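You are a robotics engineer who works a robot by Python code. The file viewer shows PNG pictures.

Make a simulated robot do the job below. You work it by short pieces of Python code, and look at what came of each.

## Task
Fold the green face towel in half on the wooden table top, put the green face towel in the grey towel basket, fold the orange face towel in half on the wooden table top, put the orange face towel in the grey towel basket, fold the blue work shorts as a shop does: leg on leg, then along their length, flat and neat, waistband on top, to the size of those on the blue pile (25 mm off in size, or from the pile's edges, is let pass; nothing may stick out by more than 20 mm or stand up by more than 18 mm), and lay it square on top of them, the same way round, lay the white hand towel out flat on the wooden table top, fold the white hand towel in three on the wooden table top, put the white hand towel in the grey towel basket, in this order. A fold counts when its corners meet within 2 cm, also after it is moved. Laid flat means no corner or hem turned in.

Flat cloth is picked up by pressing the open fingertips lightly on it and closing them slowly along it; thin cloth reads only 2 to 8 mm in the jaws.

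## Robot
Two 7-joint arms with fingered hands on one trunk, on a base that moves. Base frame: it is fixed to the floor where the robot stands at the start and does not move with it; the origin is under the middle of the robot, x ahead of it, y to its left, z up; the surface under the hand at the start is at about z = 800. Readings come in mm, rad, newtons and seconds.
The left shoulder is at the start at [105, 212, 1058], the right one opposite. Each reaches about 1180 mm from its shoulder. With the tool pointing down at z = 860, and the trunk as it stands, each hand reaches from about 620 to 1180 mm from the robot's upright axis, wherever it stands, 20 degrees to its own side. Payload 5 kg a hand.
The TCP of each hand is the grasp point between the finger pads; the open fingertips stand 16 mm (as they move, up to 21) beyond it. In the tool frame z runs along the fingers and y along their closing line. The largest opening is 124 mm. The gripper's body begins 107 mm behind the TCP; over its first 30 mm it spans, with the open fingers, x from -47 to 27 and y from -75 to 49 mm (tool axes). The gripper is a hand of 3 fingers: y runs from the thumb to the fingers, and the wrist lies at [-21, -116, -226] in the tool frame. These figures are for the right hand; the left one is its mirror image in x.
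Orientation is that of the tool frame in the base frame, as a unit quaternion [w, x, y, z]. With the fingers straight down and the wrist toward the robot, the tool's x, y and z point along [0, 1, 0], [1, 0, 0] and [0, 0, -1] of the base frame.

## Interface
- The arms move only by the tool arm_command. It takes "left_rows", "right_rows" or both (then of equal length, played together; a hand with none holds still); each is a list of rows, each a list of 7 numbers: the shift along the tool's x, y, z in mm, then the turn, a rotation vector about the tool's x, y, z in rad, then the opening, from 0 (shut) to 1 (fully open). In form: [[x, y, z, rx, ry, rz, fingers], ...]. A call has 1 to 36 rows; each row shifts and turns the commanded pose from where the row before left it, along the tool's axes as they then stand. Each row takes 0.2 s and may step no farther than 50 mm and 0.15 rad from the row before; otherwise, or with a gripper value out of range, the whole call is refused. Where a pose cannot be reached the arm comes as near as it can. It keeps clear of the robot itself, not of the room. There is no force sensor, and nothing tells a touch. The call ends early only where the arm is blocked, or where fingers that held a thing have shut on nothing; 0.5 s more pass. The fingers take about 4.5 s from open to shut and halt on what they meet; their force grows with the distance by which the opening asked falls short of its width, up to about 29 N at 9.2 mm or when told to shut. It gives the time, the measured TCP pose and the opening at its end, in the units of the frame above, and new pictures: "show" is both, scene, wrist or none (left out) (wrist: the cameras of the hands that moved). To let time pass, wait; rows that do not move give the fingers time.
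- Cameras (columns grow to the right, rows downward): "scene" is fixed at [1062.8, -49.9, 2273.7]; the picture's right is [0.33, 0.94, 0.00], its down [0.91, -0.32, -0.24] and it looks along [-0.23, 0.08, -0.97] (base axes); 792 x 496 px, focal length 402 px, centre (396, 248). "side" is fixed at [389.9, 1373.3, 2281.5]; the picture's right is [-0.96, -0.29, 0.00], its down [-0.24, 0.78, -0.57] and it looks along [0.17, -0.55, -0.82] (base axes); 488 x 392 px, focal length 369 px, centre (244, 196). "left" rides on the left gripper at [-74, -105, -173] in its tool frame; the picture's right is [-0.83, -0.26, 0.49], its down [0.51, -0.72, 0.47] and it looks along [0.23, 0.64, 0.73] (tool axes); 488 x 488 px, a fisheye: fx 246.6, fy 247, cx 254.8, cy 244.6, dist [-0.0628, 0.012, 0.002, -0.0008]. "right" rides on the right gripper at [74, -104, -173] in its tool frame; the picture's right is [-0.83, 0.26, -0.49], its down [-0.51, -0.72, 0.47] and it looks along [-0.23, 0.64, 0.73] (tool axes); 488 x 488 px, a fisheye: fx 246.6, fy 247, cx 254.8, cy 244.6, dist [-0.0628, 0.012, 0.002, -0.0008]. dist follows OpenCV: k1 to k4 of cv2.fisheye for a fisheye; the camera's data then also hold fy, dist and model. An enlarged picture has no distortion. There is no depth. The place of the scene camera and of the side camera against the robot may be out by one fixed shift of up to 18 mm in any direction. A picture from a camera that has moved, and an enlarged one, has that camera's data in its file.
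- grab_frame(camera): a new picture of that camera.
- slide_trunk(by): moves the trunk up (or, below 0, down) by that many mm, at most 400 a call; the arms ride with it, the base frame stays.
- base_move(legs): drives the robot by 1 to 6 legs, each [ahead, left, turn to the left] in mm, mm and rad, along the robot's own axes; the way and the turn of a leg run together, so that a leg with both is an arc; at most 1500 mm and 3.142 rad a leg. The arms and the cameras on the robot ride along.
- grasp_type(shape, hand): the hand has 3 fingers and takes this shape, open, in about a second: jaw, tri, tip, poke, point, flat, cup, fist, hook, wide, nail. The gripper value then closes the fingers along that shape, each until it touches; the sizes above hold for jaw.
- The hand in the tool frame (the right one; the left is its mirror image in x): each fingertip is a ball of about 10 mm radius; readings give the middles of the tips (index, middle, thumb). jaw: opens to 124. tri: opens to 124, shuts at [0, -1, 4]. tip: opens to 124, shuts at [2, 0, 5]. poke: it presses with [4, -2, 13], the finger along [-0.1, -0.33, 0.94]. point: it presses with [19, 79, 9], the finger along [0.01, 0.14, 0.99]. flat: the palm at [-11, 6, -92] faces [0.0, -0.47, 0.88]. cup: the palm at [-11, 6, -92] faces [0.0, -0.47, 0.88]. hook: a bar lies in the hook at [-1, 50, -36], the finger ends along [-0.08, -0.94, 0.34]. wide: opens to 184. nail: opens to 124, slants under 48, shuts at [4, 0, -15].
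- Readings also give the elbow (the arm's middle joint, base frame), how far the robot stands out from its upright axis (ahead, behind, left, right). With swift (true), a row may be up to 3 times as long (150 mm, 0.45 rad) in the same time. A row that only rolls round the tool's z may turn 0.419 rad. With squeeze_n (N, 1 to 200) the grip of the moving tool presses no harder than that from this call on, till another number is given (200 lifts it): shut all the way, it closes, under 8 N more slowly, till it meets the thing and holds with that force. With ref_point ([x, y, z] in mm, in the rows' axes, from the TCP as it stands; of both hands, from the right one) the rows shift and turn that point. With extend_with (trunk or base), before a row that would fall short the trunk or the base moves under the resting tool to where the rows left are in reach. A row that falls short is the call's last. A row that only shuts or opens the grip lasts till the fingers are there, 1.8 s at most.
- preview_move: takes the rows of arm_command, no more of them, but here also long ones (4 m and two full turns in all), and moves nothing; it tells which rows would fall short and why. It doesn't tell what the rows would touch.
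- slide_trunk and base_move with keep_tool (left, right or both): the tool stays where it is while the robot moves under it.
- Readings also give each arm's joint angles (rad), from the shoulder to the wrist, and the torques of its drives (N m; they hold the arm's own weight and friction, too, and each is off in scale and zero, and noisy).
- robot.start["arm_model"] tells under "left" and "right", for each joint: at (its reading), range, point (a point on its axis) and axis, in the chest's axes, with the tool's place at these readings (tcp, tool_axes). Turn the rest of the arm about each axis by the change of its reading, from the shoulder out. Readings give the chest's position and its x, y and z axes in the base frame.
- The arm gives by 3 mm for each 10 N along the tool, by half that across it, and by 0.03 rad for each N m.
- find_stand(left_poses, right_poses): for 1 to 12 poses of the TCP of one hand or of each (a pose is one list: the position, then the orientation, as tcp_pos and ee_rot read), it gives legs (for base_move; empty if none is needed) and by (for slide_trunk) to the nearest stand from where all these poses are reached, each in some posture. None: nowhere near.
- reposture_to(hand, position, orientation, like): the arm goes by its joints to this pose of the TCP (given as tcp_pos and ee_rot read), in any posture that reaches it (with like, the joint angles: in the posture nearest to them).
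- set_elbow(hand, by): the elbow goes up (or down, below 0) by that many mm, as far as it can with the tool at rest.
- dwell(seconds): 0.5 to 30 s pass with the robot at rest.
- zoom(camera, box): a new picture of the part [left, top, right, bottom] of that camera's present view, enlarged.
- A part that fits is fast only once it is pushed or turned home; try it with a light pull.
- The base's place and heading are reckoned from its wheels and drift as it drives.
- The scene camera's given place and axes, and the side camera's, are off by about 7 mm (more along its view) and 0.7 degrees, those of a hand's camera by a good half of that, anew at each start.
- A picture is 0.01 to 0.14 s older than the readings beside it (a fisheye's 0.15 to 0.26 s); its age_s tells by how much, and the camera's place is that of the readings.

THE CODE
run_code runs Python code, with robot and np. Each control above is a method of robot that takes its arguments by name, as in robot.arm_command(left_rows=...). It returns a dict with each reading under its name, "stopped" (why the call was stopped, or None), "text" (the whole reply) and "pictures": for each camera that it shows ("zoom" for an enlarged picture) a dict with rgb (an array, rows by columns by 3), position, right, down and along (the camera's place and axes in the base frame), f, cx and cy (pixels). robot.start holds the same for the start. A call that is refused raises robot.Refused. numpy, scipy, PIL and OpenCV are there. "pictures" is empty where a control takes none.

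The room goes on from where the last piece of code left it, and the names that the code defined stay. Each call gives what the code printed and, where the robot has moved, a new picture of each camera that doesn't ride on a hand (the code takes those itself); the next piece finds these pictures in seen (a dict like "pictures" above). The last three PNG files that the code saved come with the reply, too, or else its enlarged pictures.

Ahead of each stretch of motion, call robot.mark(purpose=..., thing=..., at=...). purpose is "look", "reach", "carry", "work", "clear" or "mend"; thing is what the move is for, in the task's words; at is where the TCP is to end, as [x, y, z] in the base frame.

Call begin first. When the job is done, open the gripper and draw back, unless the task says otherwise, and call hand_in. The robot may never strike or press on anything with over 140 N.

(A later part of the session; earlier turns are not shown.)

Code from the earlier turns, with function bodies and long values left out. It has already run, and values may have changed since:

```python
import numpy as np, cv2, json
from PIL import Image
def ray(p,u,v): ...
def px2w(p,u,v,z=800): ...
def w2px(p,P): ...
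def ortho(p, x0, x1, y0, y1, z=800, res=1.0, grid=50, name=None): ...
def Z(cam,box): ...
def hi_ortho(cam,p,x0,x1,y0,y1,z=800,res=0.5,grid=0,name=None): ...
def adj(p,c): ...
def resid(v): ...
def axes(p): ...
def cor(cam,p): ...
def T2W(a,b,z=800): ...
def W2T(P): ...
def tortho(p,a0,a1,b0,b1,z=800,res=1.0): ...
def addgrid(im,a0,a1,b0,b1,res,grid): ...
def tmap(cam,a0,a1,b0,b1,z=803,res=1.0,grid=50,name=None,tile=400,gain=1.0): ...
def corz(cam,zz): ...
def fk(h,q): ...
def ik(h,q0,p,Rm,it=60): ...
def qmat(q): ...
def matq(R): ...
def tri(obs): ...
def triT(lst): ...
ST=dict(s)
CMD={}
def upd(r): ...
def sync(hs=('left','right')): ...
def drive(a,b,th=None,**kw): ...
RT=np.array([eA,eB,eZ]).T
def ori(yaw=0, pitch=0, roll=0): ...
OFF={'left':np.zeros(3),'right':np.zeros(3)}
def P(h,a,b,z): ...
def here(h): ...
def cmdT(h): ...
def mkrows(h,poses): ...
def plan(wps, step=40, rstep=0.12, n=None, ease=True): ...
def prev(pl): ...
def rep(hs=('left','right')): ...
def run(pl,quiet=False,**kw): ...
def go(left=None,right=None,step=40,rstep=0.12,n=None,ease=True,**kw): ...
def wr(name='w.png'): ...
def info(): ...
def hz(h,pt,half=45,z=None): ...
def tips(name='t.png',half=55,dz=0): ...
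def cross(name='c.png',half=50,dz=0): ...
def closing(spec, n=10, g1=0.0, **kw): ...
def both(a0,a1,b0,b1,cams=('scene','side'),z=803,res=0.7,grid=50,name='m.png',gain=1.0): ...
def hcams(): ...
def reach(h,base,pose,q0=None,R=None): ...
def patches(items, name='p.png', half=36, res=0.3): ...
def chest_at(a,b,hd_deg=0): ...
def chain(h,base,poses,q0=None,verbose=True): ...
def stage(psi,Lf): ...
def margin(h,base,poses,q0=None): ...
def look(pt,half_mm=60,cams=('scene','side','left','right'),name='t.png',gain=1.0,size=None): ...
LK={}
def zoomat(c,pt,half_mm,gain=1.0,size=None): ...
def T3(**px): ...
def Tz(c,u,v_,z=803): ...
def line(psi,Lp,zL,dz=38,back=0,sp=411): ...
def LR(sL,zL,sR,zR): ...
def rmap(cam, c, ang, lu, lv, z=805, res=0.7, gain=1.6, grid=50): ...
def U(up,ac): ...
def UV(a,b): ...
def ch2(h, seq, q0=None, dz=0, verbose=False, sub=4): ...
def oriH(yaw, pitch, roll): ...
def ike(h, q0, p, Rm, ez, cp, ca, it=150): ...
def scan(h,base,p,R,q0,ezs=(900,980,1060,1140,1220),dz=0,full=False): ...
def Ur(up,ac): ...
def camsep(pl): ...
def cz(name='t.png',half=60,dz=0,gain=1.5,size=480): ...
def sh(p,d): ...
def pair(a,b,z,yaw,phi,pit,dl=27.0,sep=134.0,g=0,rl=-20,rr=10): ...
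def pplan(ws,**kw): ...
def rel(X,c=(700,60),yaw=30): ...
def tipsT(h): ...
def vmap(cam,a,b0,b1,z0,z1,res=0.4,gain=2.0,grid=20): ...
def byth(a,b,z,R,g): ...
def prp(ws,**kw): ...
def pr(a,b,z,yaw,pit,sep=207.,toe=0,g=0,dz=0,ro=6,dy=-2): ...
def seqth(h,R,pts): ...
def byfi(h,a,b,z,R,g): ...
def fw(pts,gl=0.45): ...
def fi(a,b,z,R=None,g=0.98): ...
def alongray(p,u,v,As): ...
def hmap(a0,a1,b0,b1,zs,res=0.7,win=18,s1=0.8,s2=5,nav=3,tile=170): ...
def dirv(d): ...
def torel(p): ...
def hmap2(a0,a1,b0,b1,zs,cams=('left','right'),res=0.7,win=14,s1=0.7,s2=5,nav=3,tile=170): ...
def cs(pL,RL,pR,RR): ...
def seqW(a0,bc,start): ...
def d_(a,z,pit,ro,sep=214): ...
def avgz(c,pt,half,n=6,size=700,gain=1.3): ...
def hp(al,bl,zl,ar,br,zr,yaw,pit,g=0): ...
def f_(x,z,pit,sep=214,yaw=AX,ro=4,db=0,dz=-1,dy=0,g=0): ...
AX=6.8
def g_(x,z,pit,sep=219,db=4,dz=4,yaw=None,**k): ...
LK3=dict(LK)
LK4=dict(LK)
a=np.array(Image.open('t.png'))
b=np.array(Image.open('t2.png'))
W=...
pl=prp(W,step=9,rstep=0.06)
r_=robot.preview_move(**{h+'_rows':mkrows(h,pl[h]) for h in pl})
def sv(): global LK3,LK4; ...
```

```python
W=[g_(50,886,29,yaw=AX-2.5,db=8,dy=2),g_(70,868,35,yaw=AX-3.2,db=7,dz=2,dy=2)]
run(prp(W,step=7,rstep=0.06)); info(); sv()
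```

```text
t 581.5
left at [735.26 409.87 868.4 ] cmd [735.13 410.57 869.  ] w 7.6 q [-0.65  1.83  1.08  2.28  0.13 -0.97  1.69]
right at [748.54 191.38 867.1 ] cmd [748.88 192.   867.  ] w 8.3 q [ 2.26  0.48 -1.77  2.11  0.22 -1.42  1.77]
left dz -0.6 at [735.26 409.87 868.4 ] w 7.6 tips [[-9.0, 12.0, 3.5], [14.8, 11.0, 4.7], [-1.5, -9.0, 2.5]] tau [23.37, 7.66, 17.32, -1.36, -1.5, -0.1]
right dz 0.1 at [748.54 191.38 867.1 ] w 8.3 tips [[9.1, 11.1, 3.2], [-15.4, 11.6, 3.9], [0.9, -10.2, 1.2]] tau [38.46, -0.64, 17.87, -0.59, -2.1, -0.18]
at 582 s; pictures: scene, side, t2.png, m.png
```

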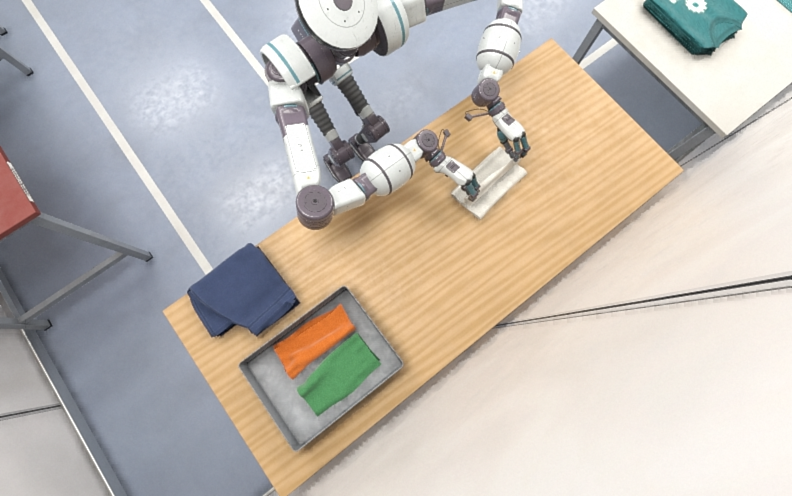

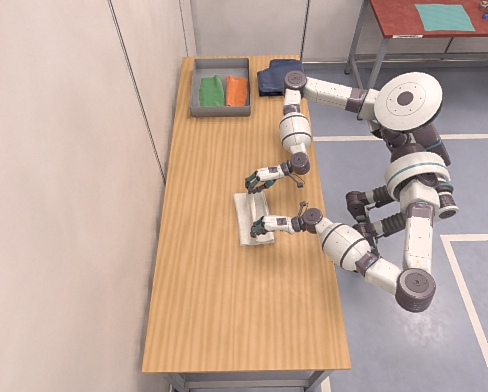

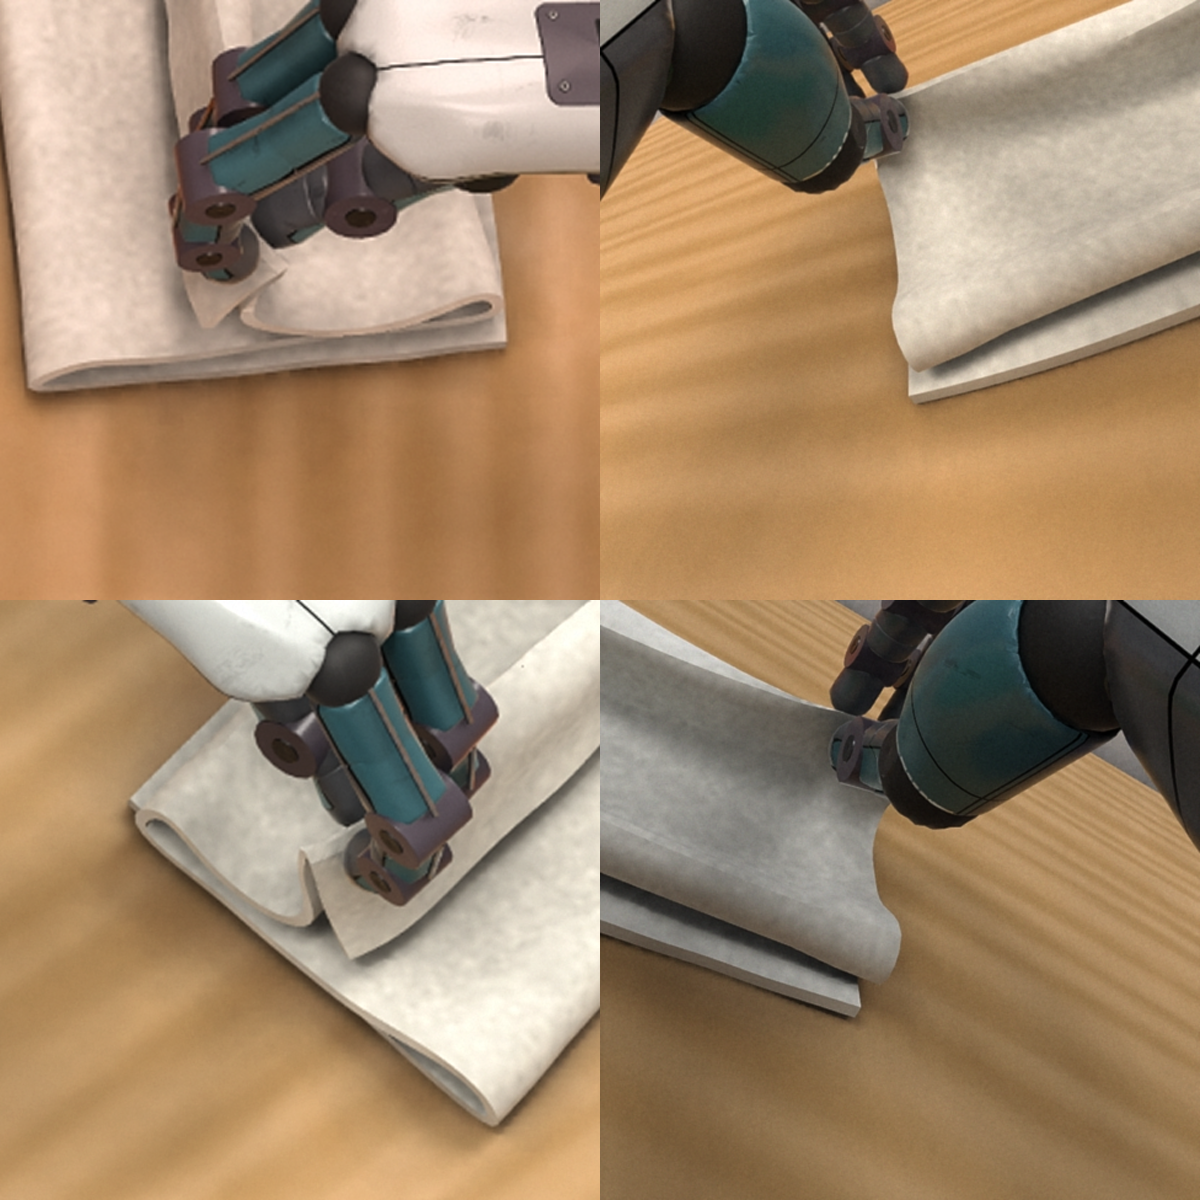

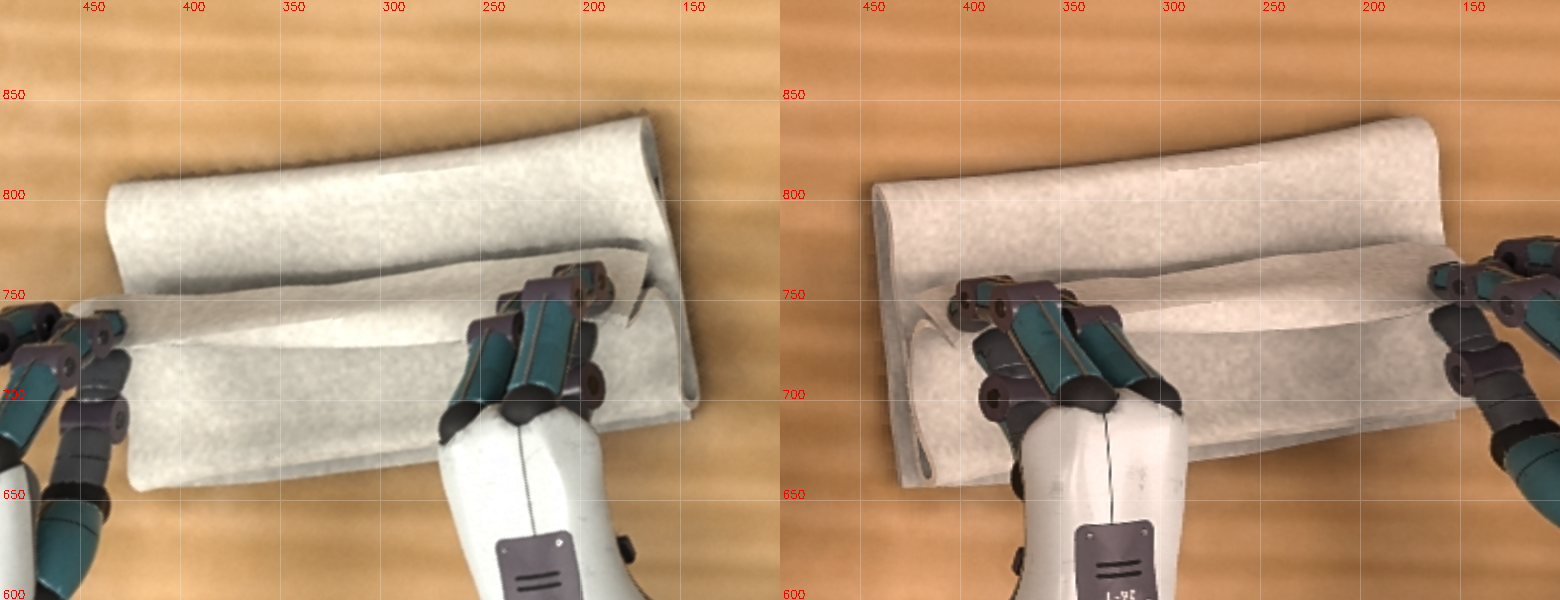

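```python
W=[g_(88,850,38,yaw=AX-3,db=7,dz=0,dy=3)]
run(prp(W,step=6,rstep=0.05),quiet=True)
robot.mark(purpose='clear',thing='white hand towel',at=T2W(780,195,895).tolist())
pl={}
for h in('left','right'):
    p,R=CMD[h]; y=R[:,1]; L_=[]
    for g in(0.06,0.10,0.145,0.19,0.235,0.28): L_.append((p+y*max(0,g-0.05)*58,R,g))
    q=L_[-1][0]
    for dz in(6,16,28,36): L_.append((q+np.array([0,0,dz])+RT@np.array([2,0,0]),R,0.30))
    pl[h]=L_
run(pl); info(); sv(); wr();
```

```text
t 585.8
left at [764.69 412.51 894.1 ] cmd [765.06 413.92 894.21] w 37.4 q [-0.65  1.87  1.12  2.23  0.12 -0.98  1.7 ]
right at [778.99 194.96 894.2 ] cmd [779.58 195.4  894.21] w 36.8 q [ 2.29  0.48 -1.76  2.05  0.2  -1.36  1.75]
left dz -0.1 at [764.69 412.51 894.1 ] w 37.4 tips [[-9.2, 27.6, 5.4], [15.3, 28.0, 4.0], [-0.5, -28.9, 3.2]] tau [24.42, 6.75, 17.15, -1.89, -1.47, -0.07]
right dz -0.0 at [778.99 194.96 894.2 ] w 36.8 tips [[9.4, 27.4, 4.6], [-16.2, 28.0, 5.7], [-1.5, -29.1, 4.3]] tau [39.39, -0.18, 17.59, -1.26, -1.91, -0.25]
at 586 s; pictures: scene, side, t2.png, m.png, w.png
```

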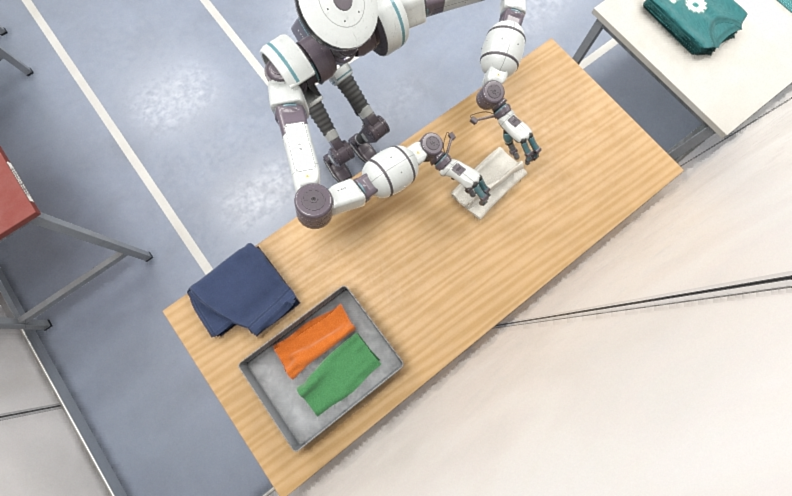

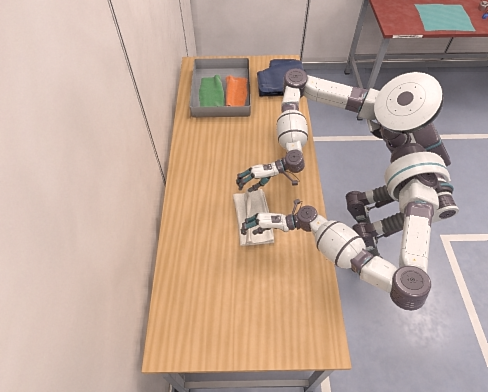

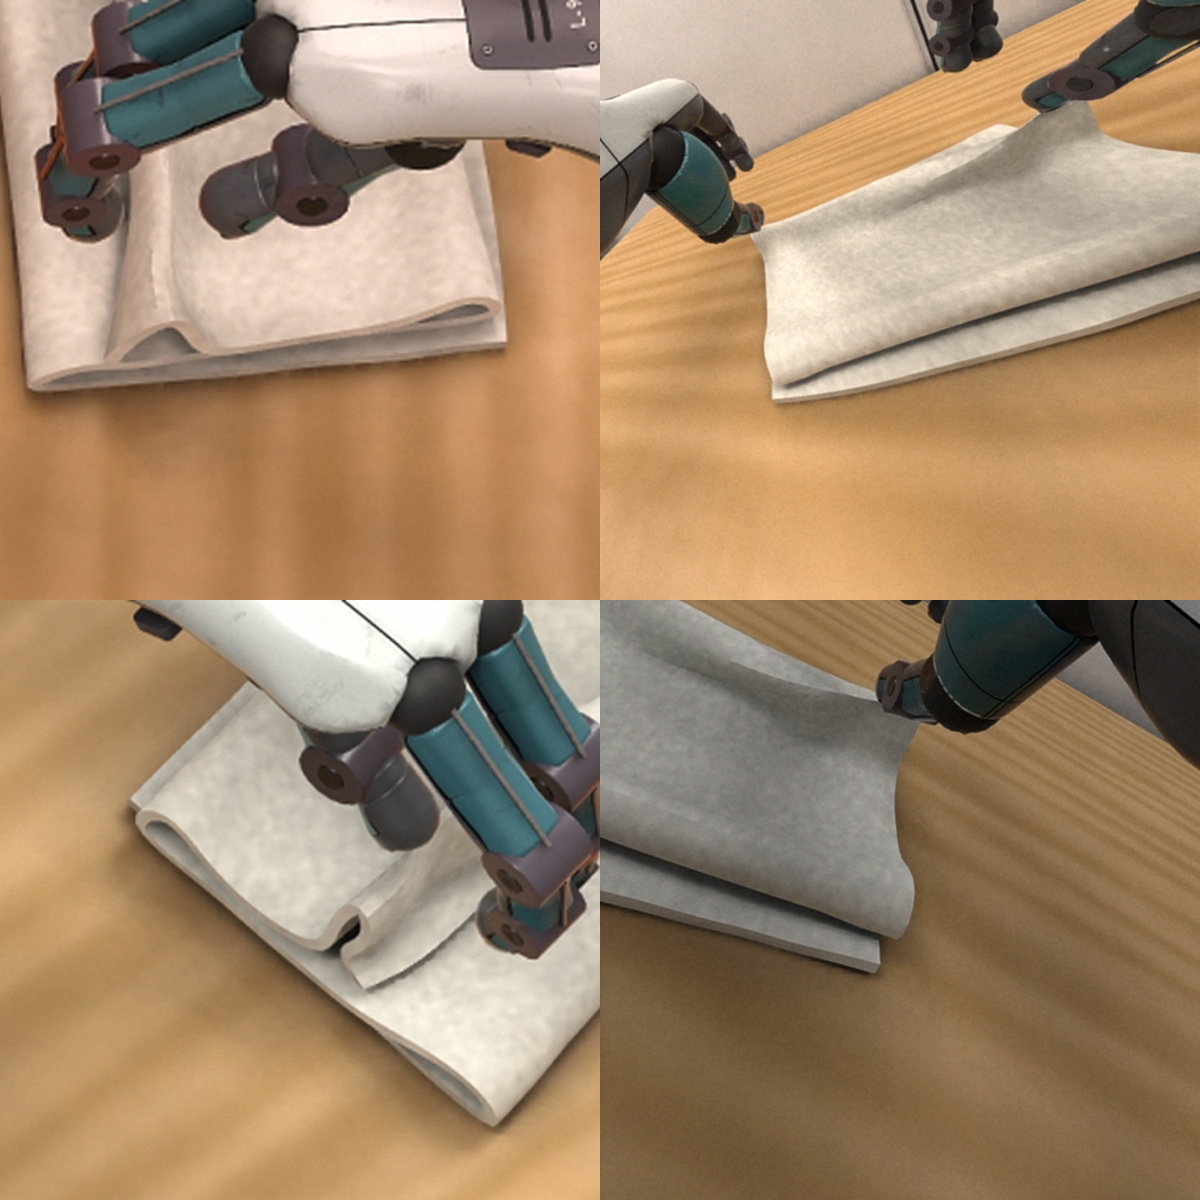

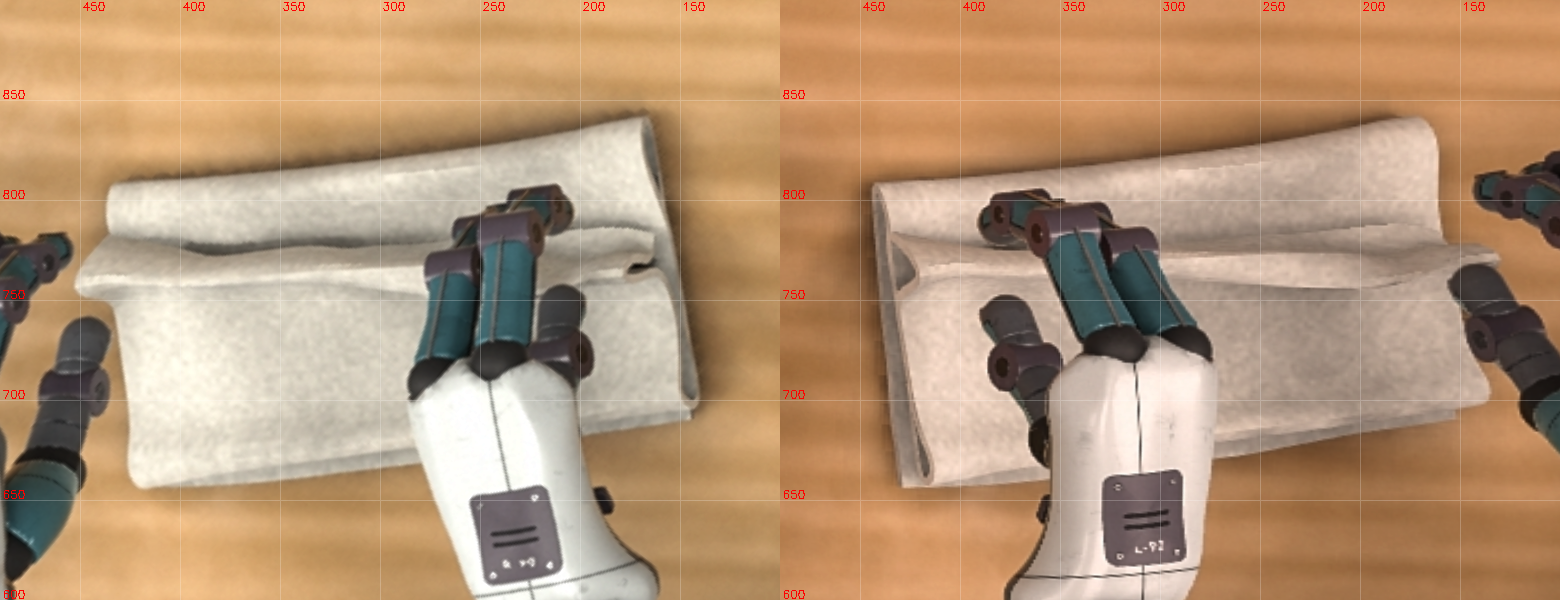

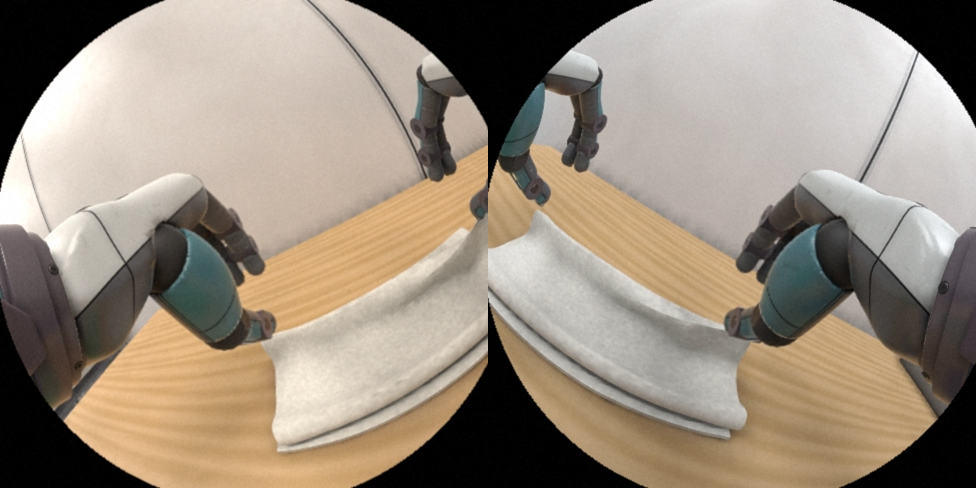

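```python
a0_,a1_,b0_,b1_=735,855,140,460
ims=[addgrid(np.mean([tmap(c,a0_,a1_,b0_,b1_,z=810,res=0.2,grid=0,gain=0.8,tile=90) for _ in range(3)],0).astype(np.uint8),a0_,a1_,b0_,b1_,0.2,10) for c in('scene','side')]
Image.fromarray(np.vstack(ims)).save('m.png')
Image.fromarray(np.hstack([avgz('side',(775,425,820),35,3,700,0.85),avgz('scene',(778,170,822),35,3,700,0.85)])).save('t.png')
```

```text
at 586 s; pictures: m.png, t.png
```

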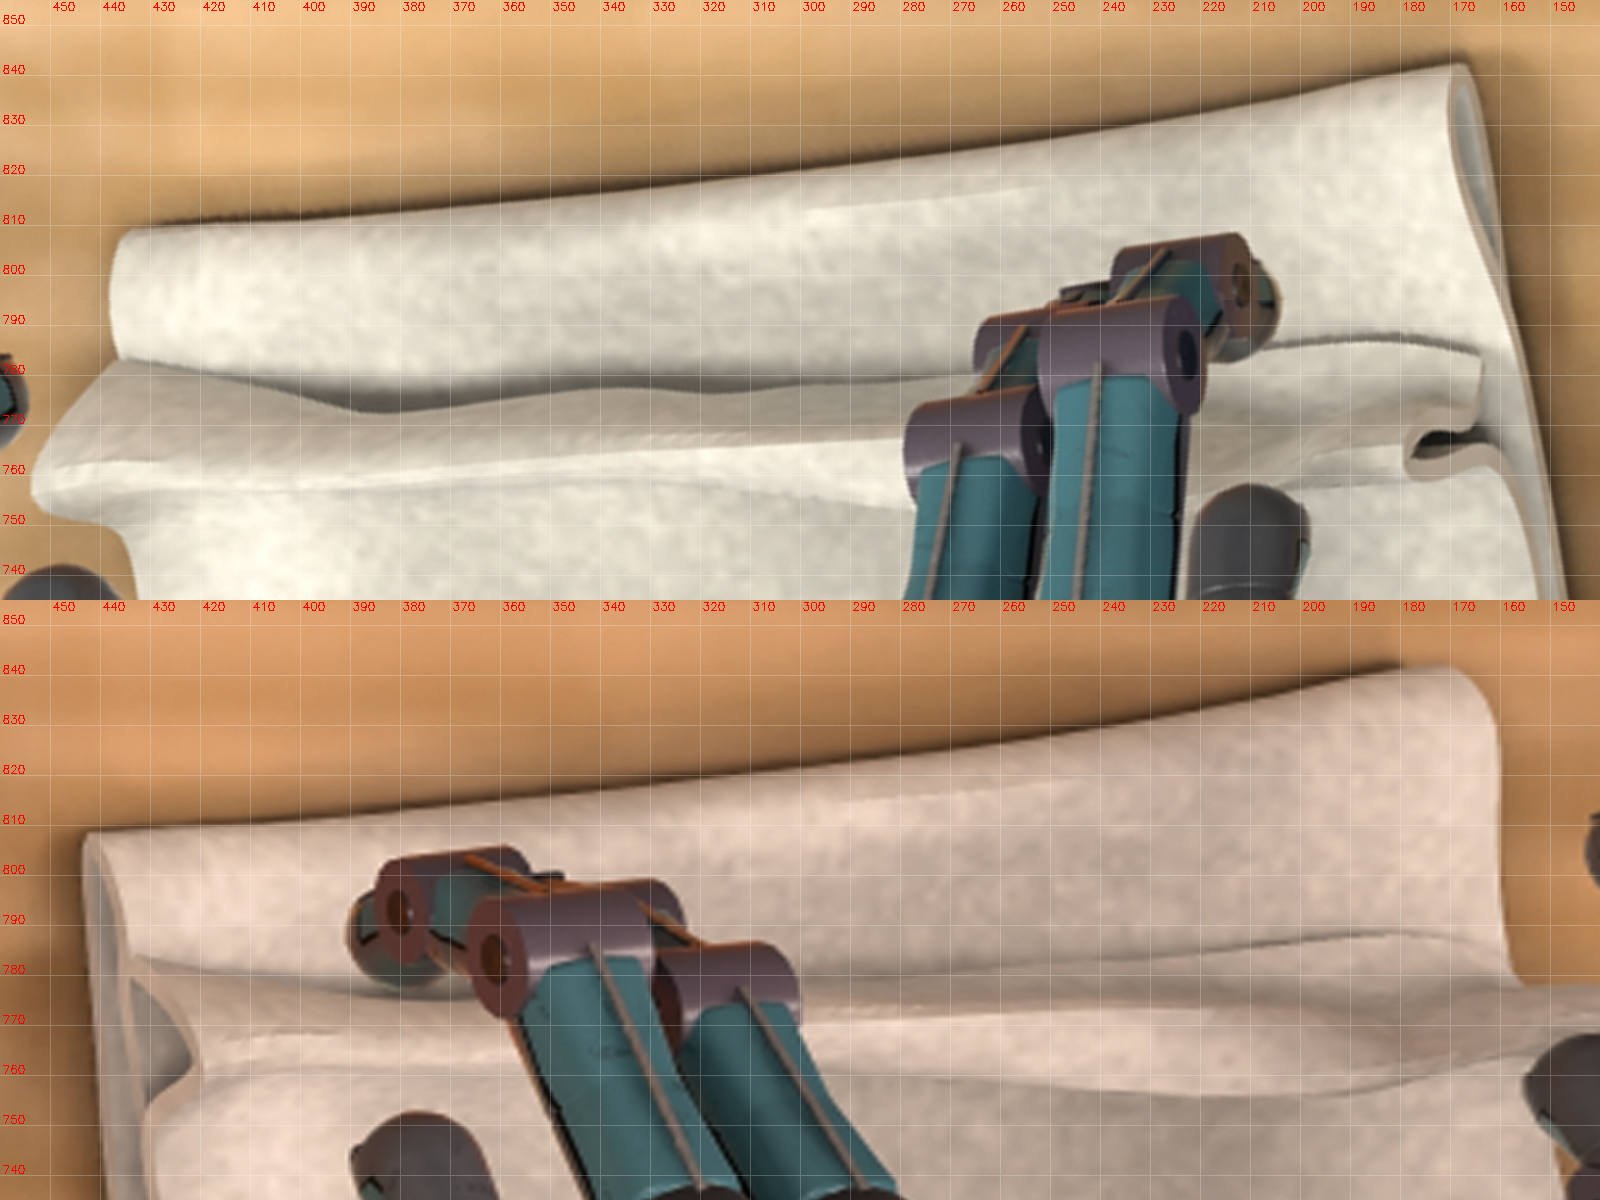

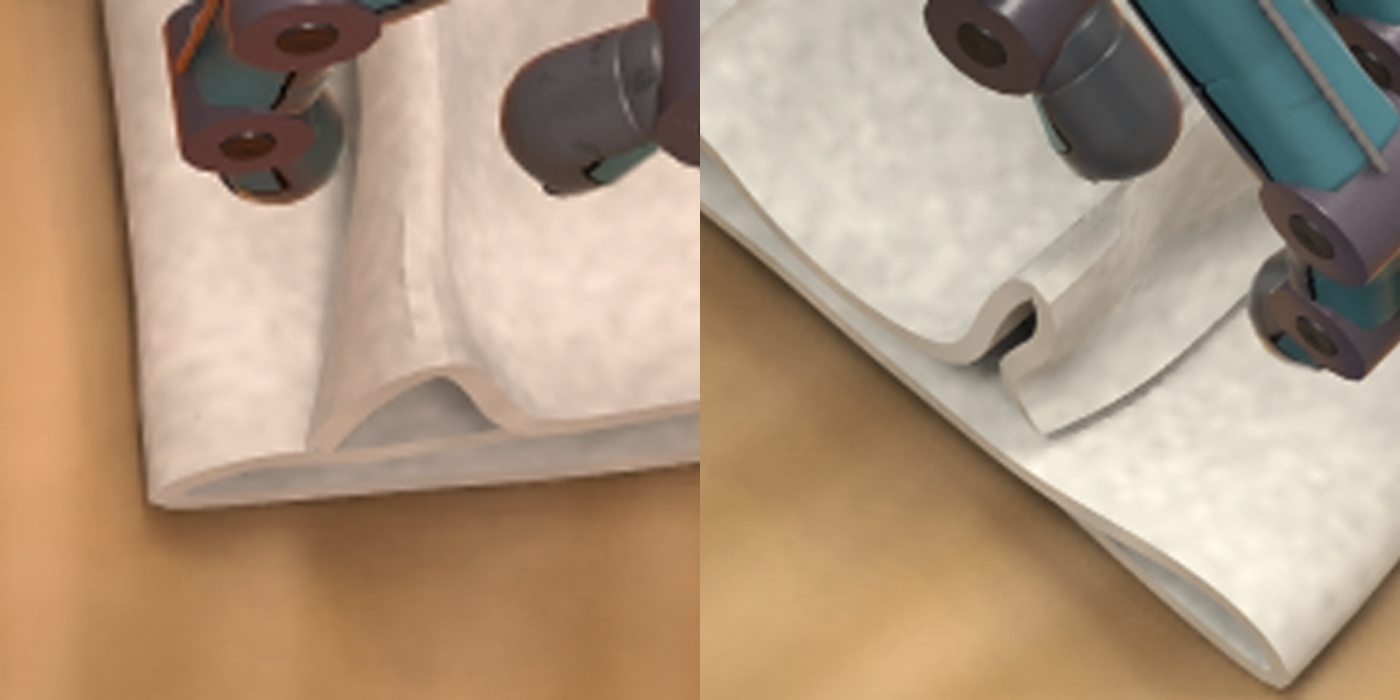

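```python
import inspect
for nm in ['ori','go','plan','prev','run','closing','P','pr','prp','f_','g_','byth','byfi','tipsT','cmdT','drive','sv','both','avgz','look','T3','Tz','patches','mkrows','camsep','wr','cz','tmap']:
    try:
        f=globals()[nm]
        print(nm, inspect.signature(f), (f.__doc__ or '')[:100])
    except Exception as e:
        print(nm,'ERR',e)
info()
print(tipsT('left'),tipsT('right'))
print(cmdT('left'),cmdT('right'))
print(OFF)
sv()
```

```text
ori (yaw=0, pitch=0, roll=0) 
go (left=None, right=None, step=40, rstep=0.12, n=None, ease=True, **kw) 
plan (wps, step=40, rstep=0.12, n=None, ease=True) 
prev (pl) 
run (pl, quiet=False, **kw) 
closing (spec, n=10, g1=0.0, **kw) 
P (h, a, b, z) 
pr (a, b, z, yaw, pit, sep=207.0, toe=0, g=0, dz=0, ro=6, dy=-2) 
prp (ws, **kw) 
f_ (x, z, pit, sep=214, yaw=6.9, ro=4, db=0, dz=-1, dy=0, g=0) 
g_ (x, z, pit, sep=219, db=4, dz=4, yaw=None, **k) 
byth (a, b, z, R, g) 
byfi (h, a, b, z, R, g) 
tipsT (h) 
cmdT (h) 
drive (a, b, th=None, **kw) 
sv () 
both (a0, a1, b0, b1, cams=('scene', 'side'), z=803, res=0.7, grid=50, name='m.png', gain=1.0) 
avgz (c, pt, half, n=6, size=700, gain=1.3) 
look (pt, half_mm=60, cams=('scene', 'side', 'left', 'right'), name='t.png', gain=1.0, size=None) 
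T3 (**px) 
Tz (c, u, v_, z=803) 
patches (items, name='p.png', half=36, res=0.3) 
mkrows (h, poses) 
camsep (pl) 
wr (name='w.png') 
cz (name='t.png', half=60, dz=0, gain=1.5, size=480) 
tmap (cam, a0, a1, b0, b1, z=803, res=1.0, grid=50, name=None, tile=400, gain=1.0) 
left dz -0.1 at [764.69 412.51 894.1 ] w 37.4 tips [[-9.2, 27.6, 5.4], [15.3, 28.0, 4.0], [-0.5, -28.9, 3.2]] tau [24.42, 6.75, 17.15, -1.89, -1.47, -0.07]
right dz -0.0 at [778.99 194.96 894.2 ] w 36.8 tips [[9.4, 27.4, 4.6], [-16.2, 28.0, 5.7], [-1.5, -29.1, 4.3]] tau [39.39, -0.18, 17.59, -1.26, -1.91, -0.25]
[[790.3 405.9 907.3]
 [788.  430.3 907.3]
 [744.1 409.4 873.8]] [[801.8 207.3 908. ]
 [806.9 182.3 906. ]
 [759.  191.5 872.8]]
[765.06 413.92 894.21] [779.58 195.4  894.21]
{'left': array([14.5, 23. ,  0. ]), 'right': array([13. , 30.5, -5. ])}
at 586 s; pictures: t2.png, m.png
```

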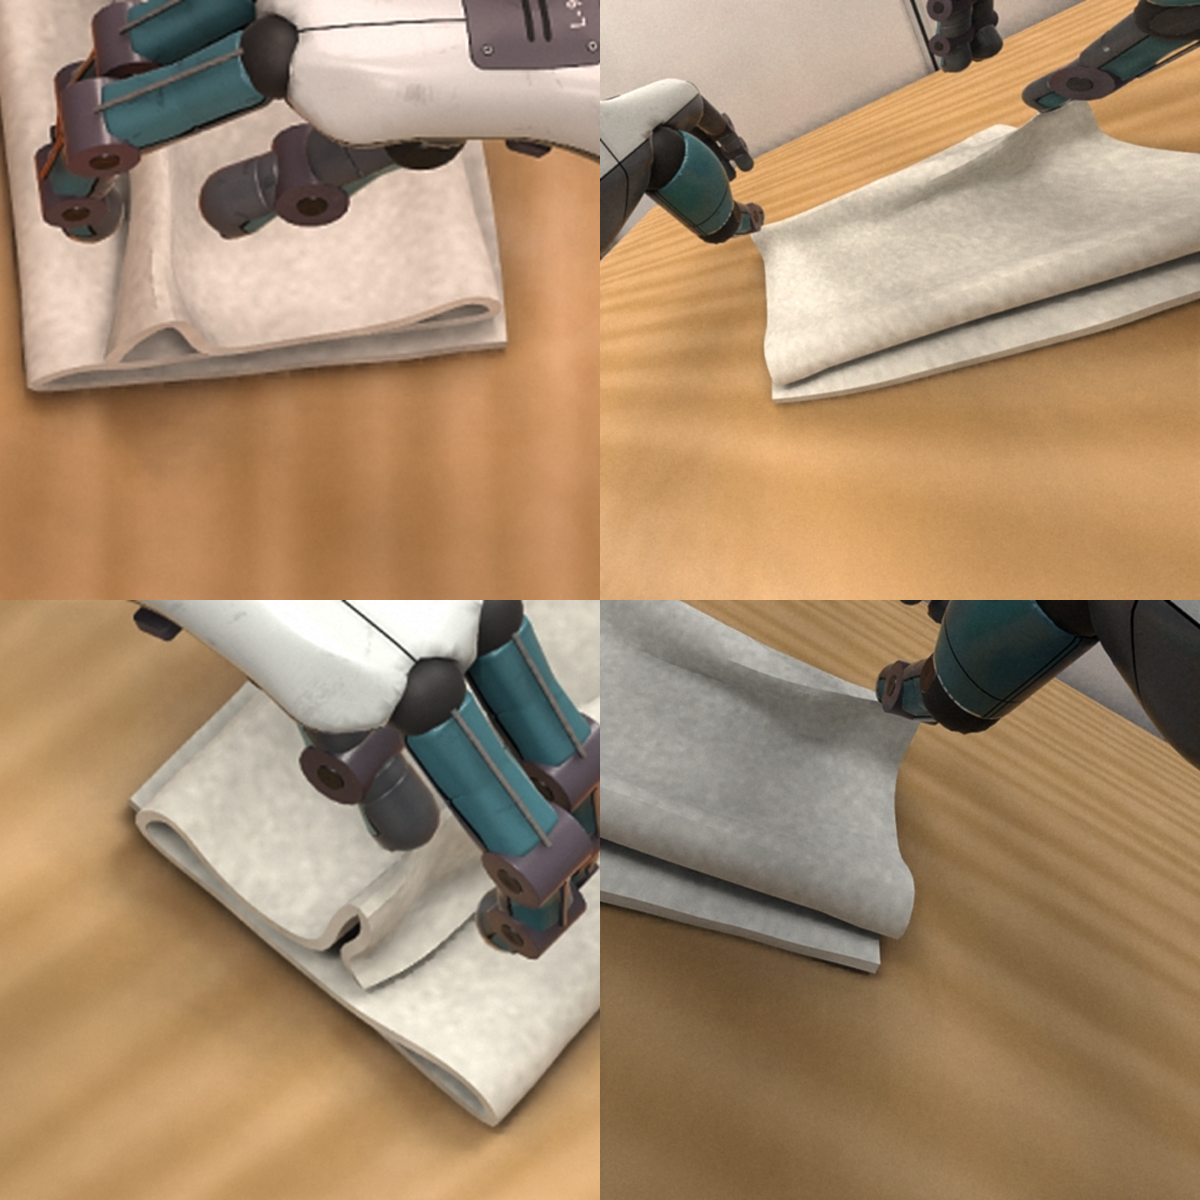

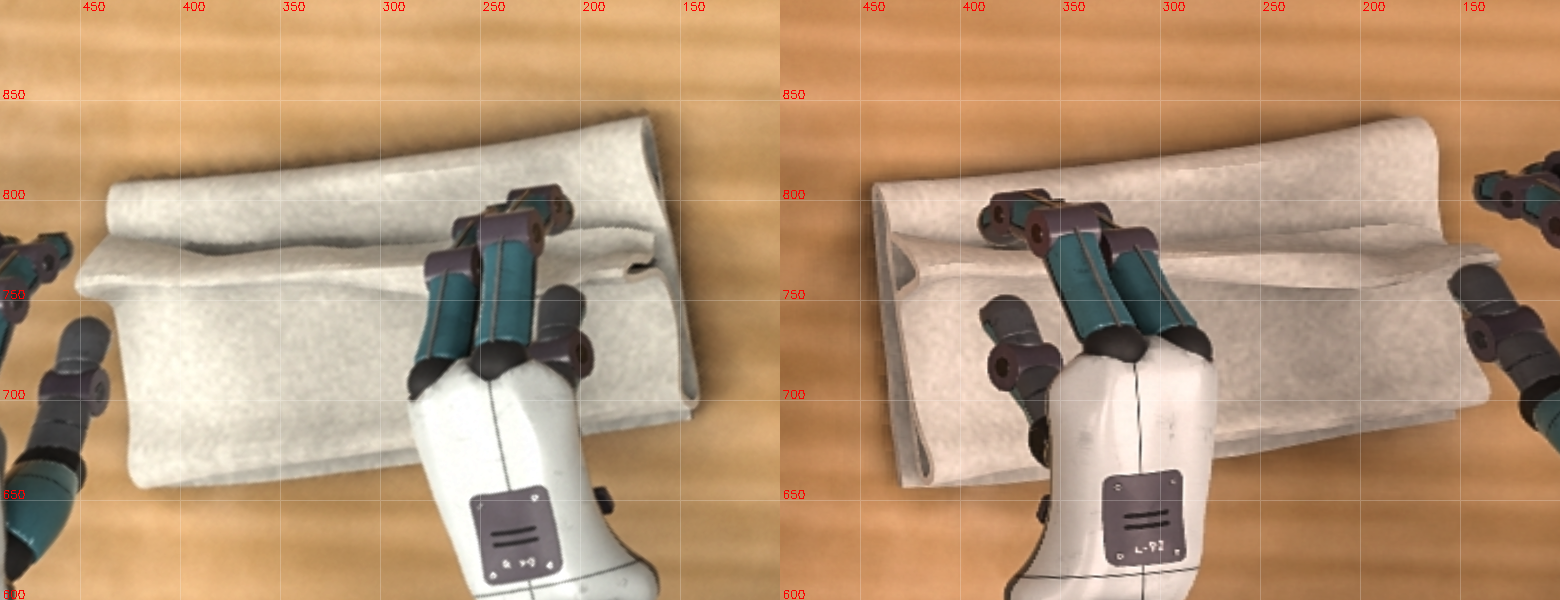

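```python
import dis
RL=ori(6.8,1,-3); RR=ori(6.8,1,3)
for g in (0.3,0.37,0.55,0.78):
    print(g, np.round(byth(710,411,813,RL,g)[:3],1), np.round(byfi('left',777,418,813,RL,g)[:3],1), np.round(byfi('right',777,190,813,RR,g)[:3],1))
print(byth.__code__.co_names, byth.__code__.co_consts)
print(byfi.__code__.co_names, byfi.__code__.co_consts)
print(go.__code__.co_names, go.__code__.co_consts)
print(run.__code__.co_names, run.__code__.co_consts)
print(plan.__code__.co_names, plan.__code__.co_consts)
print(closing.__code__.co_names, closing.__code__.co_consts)
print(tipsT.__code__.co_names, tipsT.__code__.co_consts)
print(RL,RR)
print(ST.keys())
```

```text
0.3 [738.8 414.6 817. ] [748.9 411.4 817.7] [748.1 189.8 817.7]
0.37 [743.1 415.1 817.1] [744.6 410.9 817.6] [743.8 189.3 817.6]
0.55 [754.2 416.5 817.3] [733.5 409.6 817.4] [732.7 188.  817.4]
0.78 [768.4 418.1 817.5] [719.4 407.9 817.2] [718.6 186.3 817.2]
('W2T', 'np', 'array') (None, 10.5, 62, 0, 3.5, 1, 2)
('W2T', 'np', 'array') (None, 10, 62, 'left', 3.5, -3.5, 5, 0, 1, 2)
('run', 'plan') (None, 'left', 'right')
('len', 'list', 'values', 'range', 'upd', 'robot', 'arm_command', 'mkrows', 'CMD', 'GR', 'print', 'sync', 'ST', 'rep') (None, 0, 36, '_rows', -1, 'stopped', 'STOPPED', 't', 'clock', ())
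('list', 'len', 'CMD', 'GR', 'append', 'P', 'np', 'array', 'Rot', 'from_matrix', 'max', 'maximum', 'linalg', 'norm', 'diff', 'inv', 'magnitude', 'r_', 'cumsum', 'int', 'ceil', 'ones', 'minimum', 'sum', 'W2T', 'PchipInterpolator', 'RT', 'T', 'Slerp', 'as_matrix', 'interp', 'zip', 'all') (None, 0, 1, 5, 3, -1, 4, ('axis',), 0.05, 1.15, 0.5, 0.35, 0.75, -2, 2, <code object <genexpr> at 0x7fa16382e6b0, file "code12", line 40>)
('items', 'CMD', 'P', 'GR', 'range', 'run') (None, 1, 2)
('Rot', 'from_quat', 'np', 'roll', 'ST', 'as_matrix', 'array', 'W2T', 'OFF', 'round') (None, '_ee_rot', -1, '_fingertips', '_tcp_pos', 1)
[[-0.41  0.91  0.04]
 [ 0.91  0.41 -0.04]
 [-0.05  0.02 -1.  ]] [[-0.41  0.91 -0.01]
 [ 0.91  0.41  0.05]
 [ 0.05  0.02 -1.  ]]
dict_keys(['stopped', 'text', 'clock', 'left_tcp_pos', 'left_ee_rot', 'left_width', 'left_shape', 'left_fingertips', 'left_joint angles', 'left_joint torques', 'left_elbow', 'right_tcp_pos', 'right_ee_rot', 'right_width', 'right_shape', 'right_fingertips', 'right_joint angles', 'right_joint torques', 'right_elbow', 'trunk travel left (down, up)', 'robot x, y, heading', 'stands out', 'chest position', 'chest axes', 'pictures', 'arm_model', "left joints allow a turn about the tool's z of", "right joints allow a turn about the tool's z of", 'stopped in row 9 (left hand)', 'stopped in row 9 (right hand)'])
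at 586 s; pictures: none, as the robot has not moved
```

```python
RL=ori(6.8,1,-3); RR=ori(6.8,1,2)
RL1=ori(6.8,8,-3); RR1=ori(6.8,8,2)
gl,gr=0.37,0.33
Lw=[byfi('left',789,417,862,RL1,gl), byfi('left',785,417,830,RL,gl), byfi('left',778,416,818,RL,gl)]
Rw=[byfi('right',794,191,864,RR1,gr), byfi('right',788,191,832,RR,gr), byfi('right',779.5,190,820,RR,gr)]
pl=plan({'left':Lw,'right':Rw},step=18)
print(camsep(pl)); prev(pl)
print(len(pl['left']))
```

```text
[103, 101, 100, 98, 96, 95, 95, 95, 95]
9 rows: every row is in reach
left fingertips at the last pose, as now bent (base frame): [[612.0, 588.0, 818.0], [603.0, 610.0, 818.0], [557.0, 573.0, 819.0]]
right fingertips at the last pose, as now bent (base frame): [[677.0, 391.0, 825.0], [687.0, 368.0, 825.0], [629.0, 358.0, 825.0]]
9
at 586 s; pictures: scene, side
```

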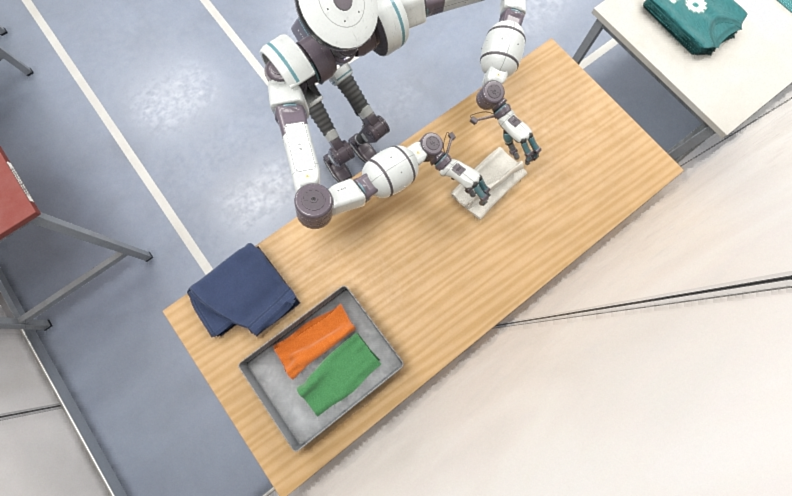

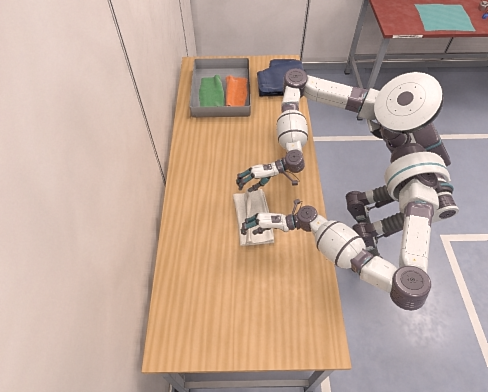

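```python
robot.mark(purpose='work',thing='white hand towel',at=T2W(*Lw[-1][:3]).tolist())
run(pl)
print(tipsT('left'),tipsT('right'))
sv()
```

```text
t 588.1
left at [745.59 407.06 822.8 ] cmd [745.59 408.88 822.6 ] w 46.9 q [-0.52  2.02  1.05  2.01  1.05 -0.99  1.21]
right at [749.29 188.73 825.7 ] cmd [748.78 189.68 824.59] w 40.5 q [ 2.33  0.43 -1.7   1.85  0.98 -1.28  1.44]
[[779.2 401.7 818.9]
 [776.8 426.6 819.1]
 [713.4 403.  819.7]] [[777.8 201.2 822.1]
 [781.1 176.2 820.6]
 [718.9 185.  821.3]]
at 588 s; pictures: scene, side, t2.png, m.png
```

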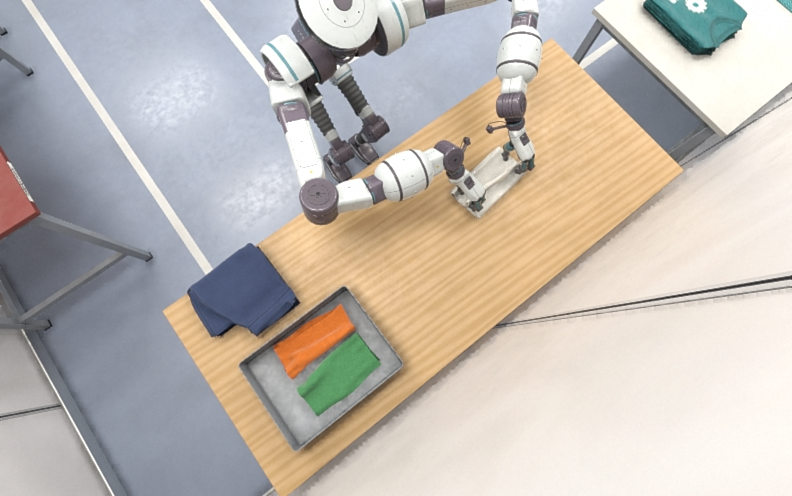

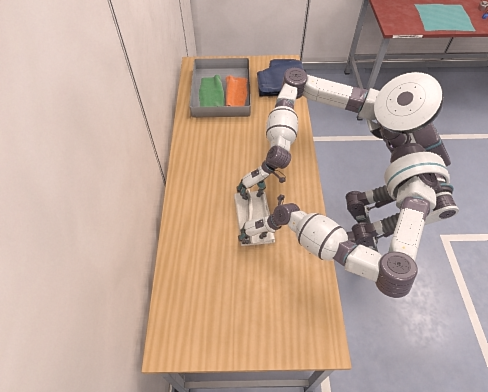

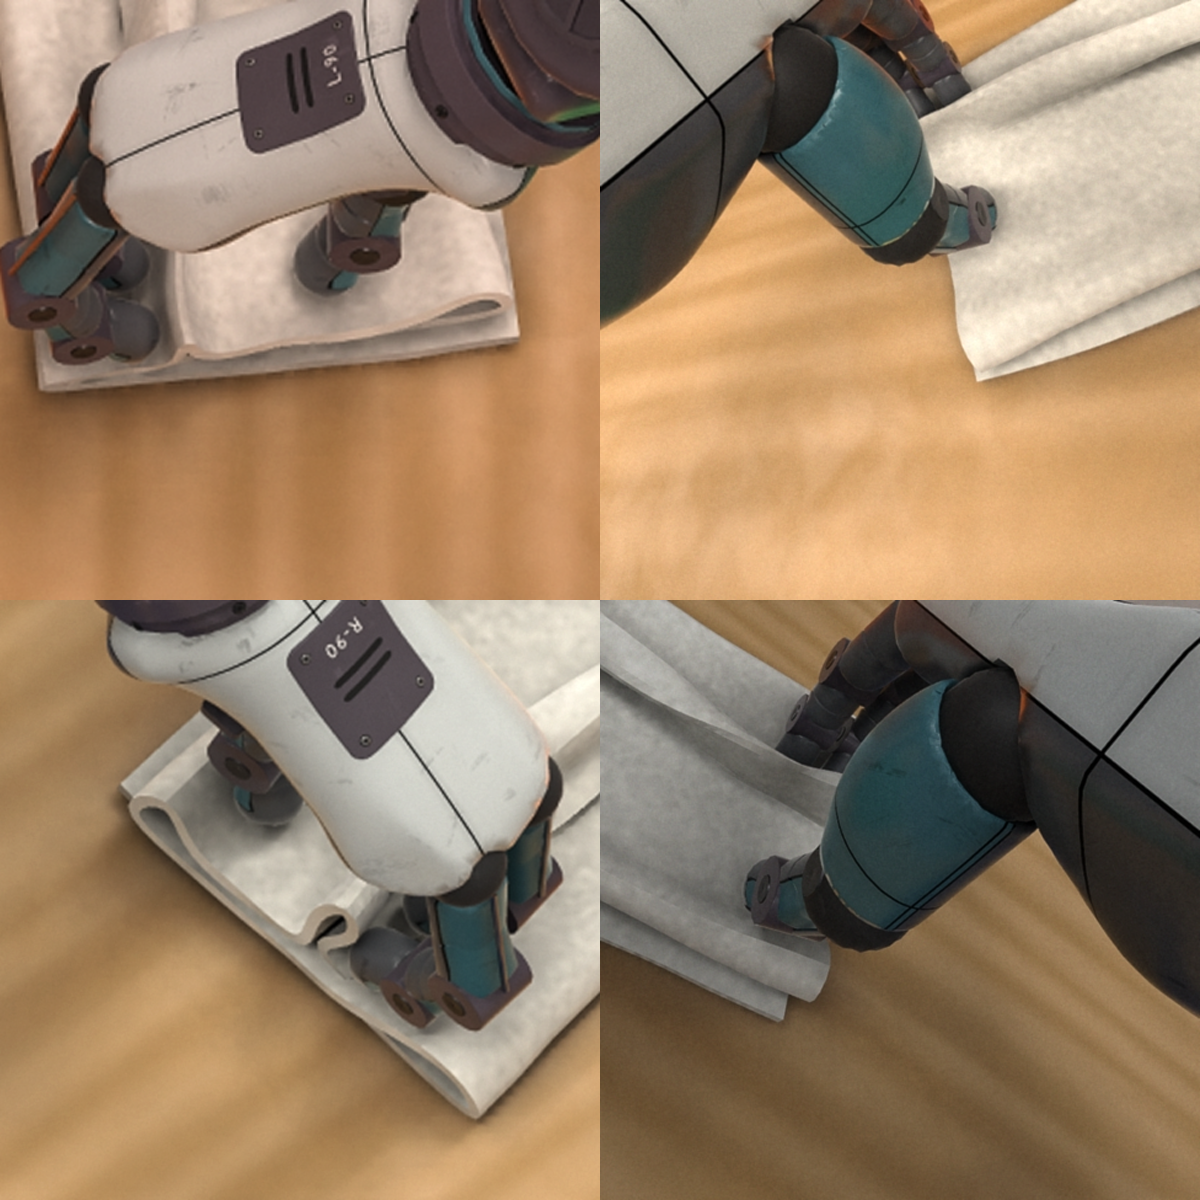

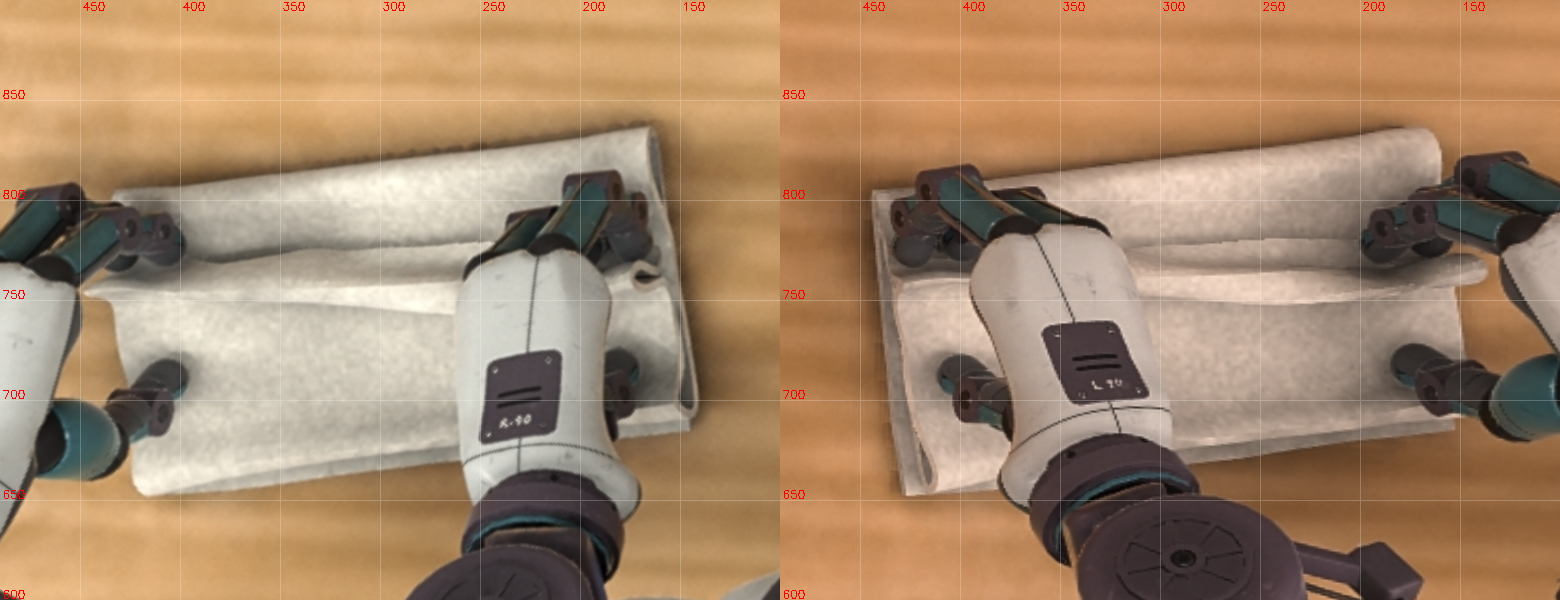

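```python
from PIL import Image
ims=[avgz('side',T2W(775,432,815),40,n=8,size=700,gain=1.1),avgz('scene',T2W(772,425,815),40,n=8,size=700,gain=1.0),avgz('scene',T2W(778,170,815),40,n=8,size=700,gain=1.0),avgz('side',T2W(778,190,815),45,n=8,size=700,gain=1.1)]
print(type(ims[0]))
ims=[np.asarray(i[0] if isinstance(i,tuple) else i) for i in ims]
Image.fromarray(np.vstack([np.hstack(ims[:2]),np.hstack(ims[2:])]).astype(np.uint8)).save('z.png')
```

```text
<class 'numpy.ndarray'>
at 588 s; pictures: z.png
```

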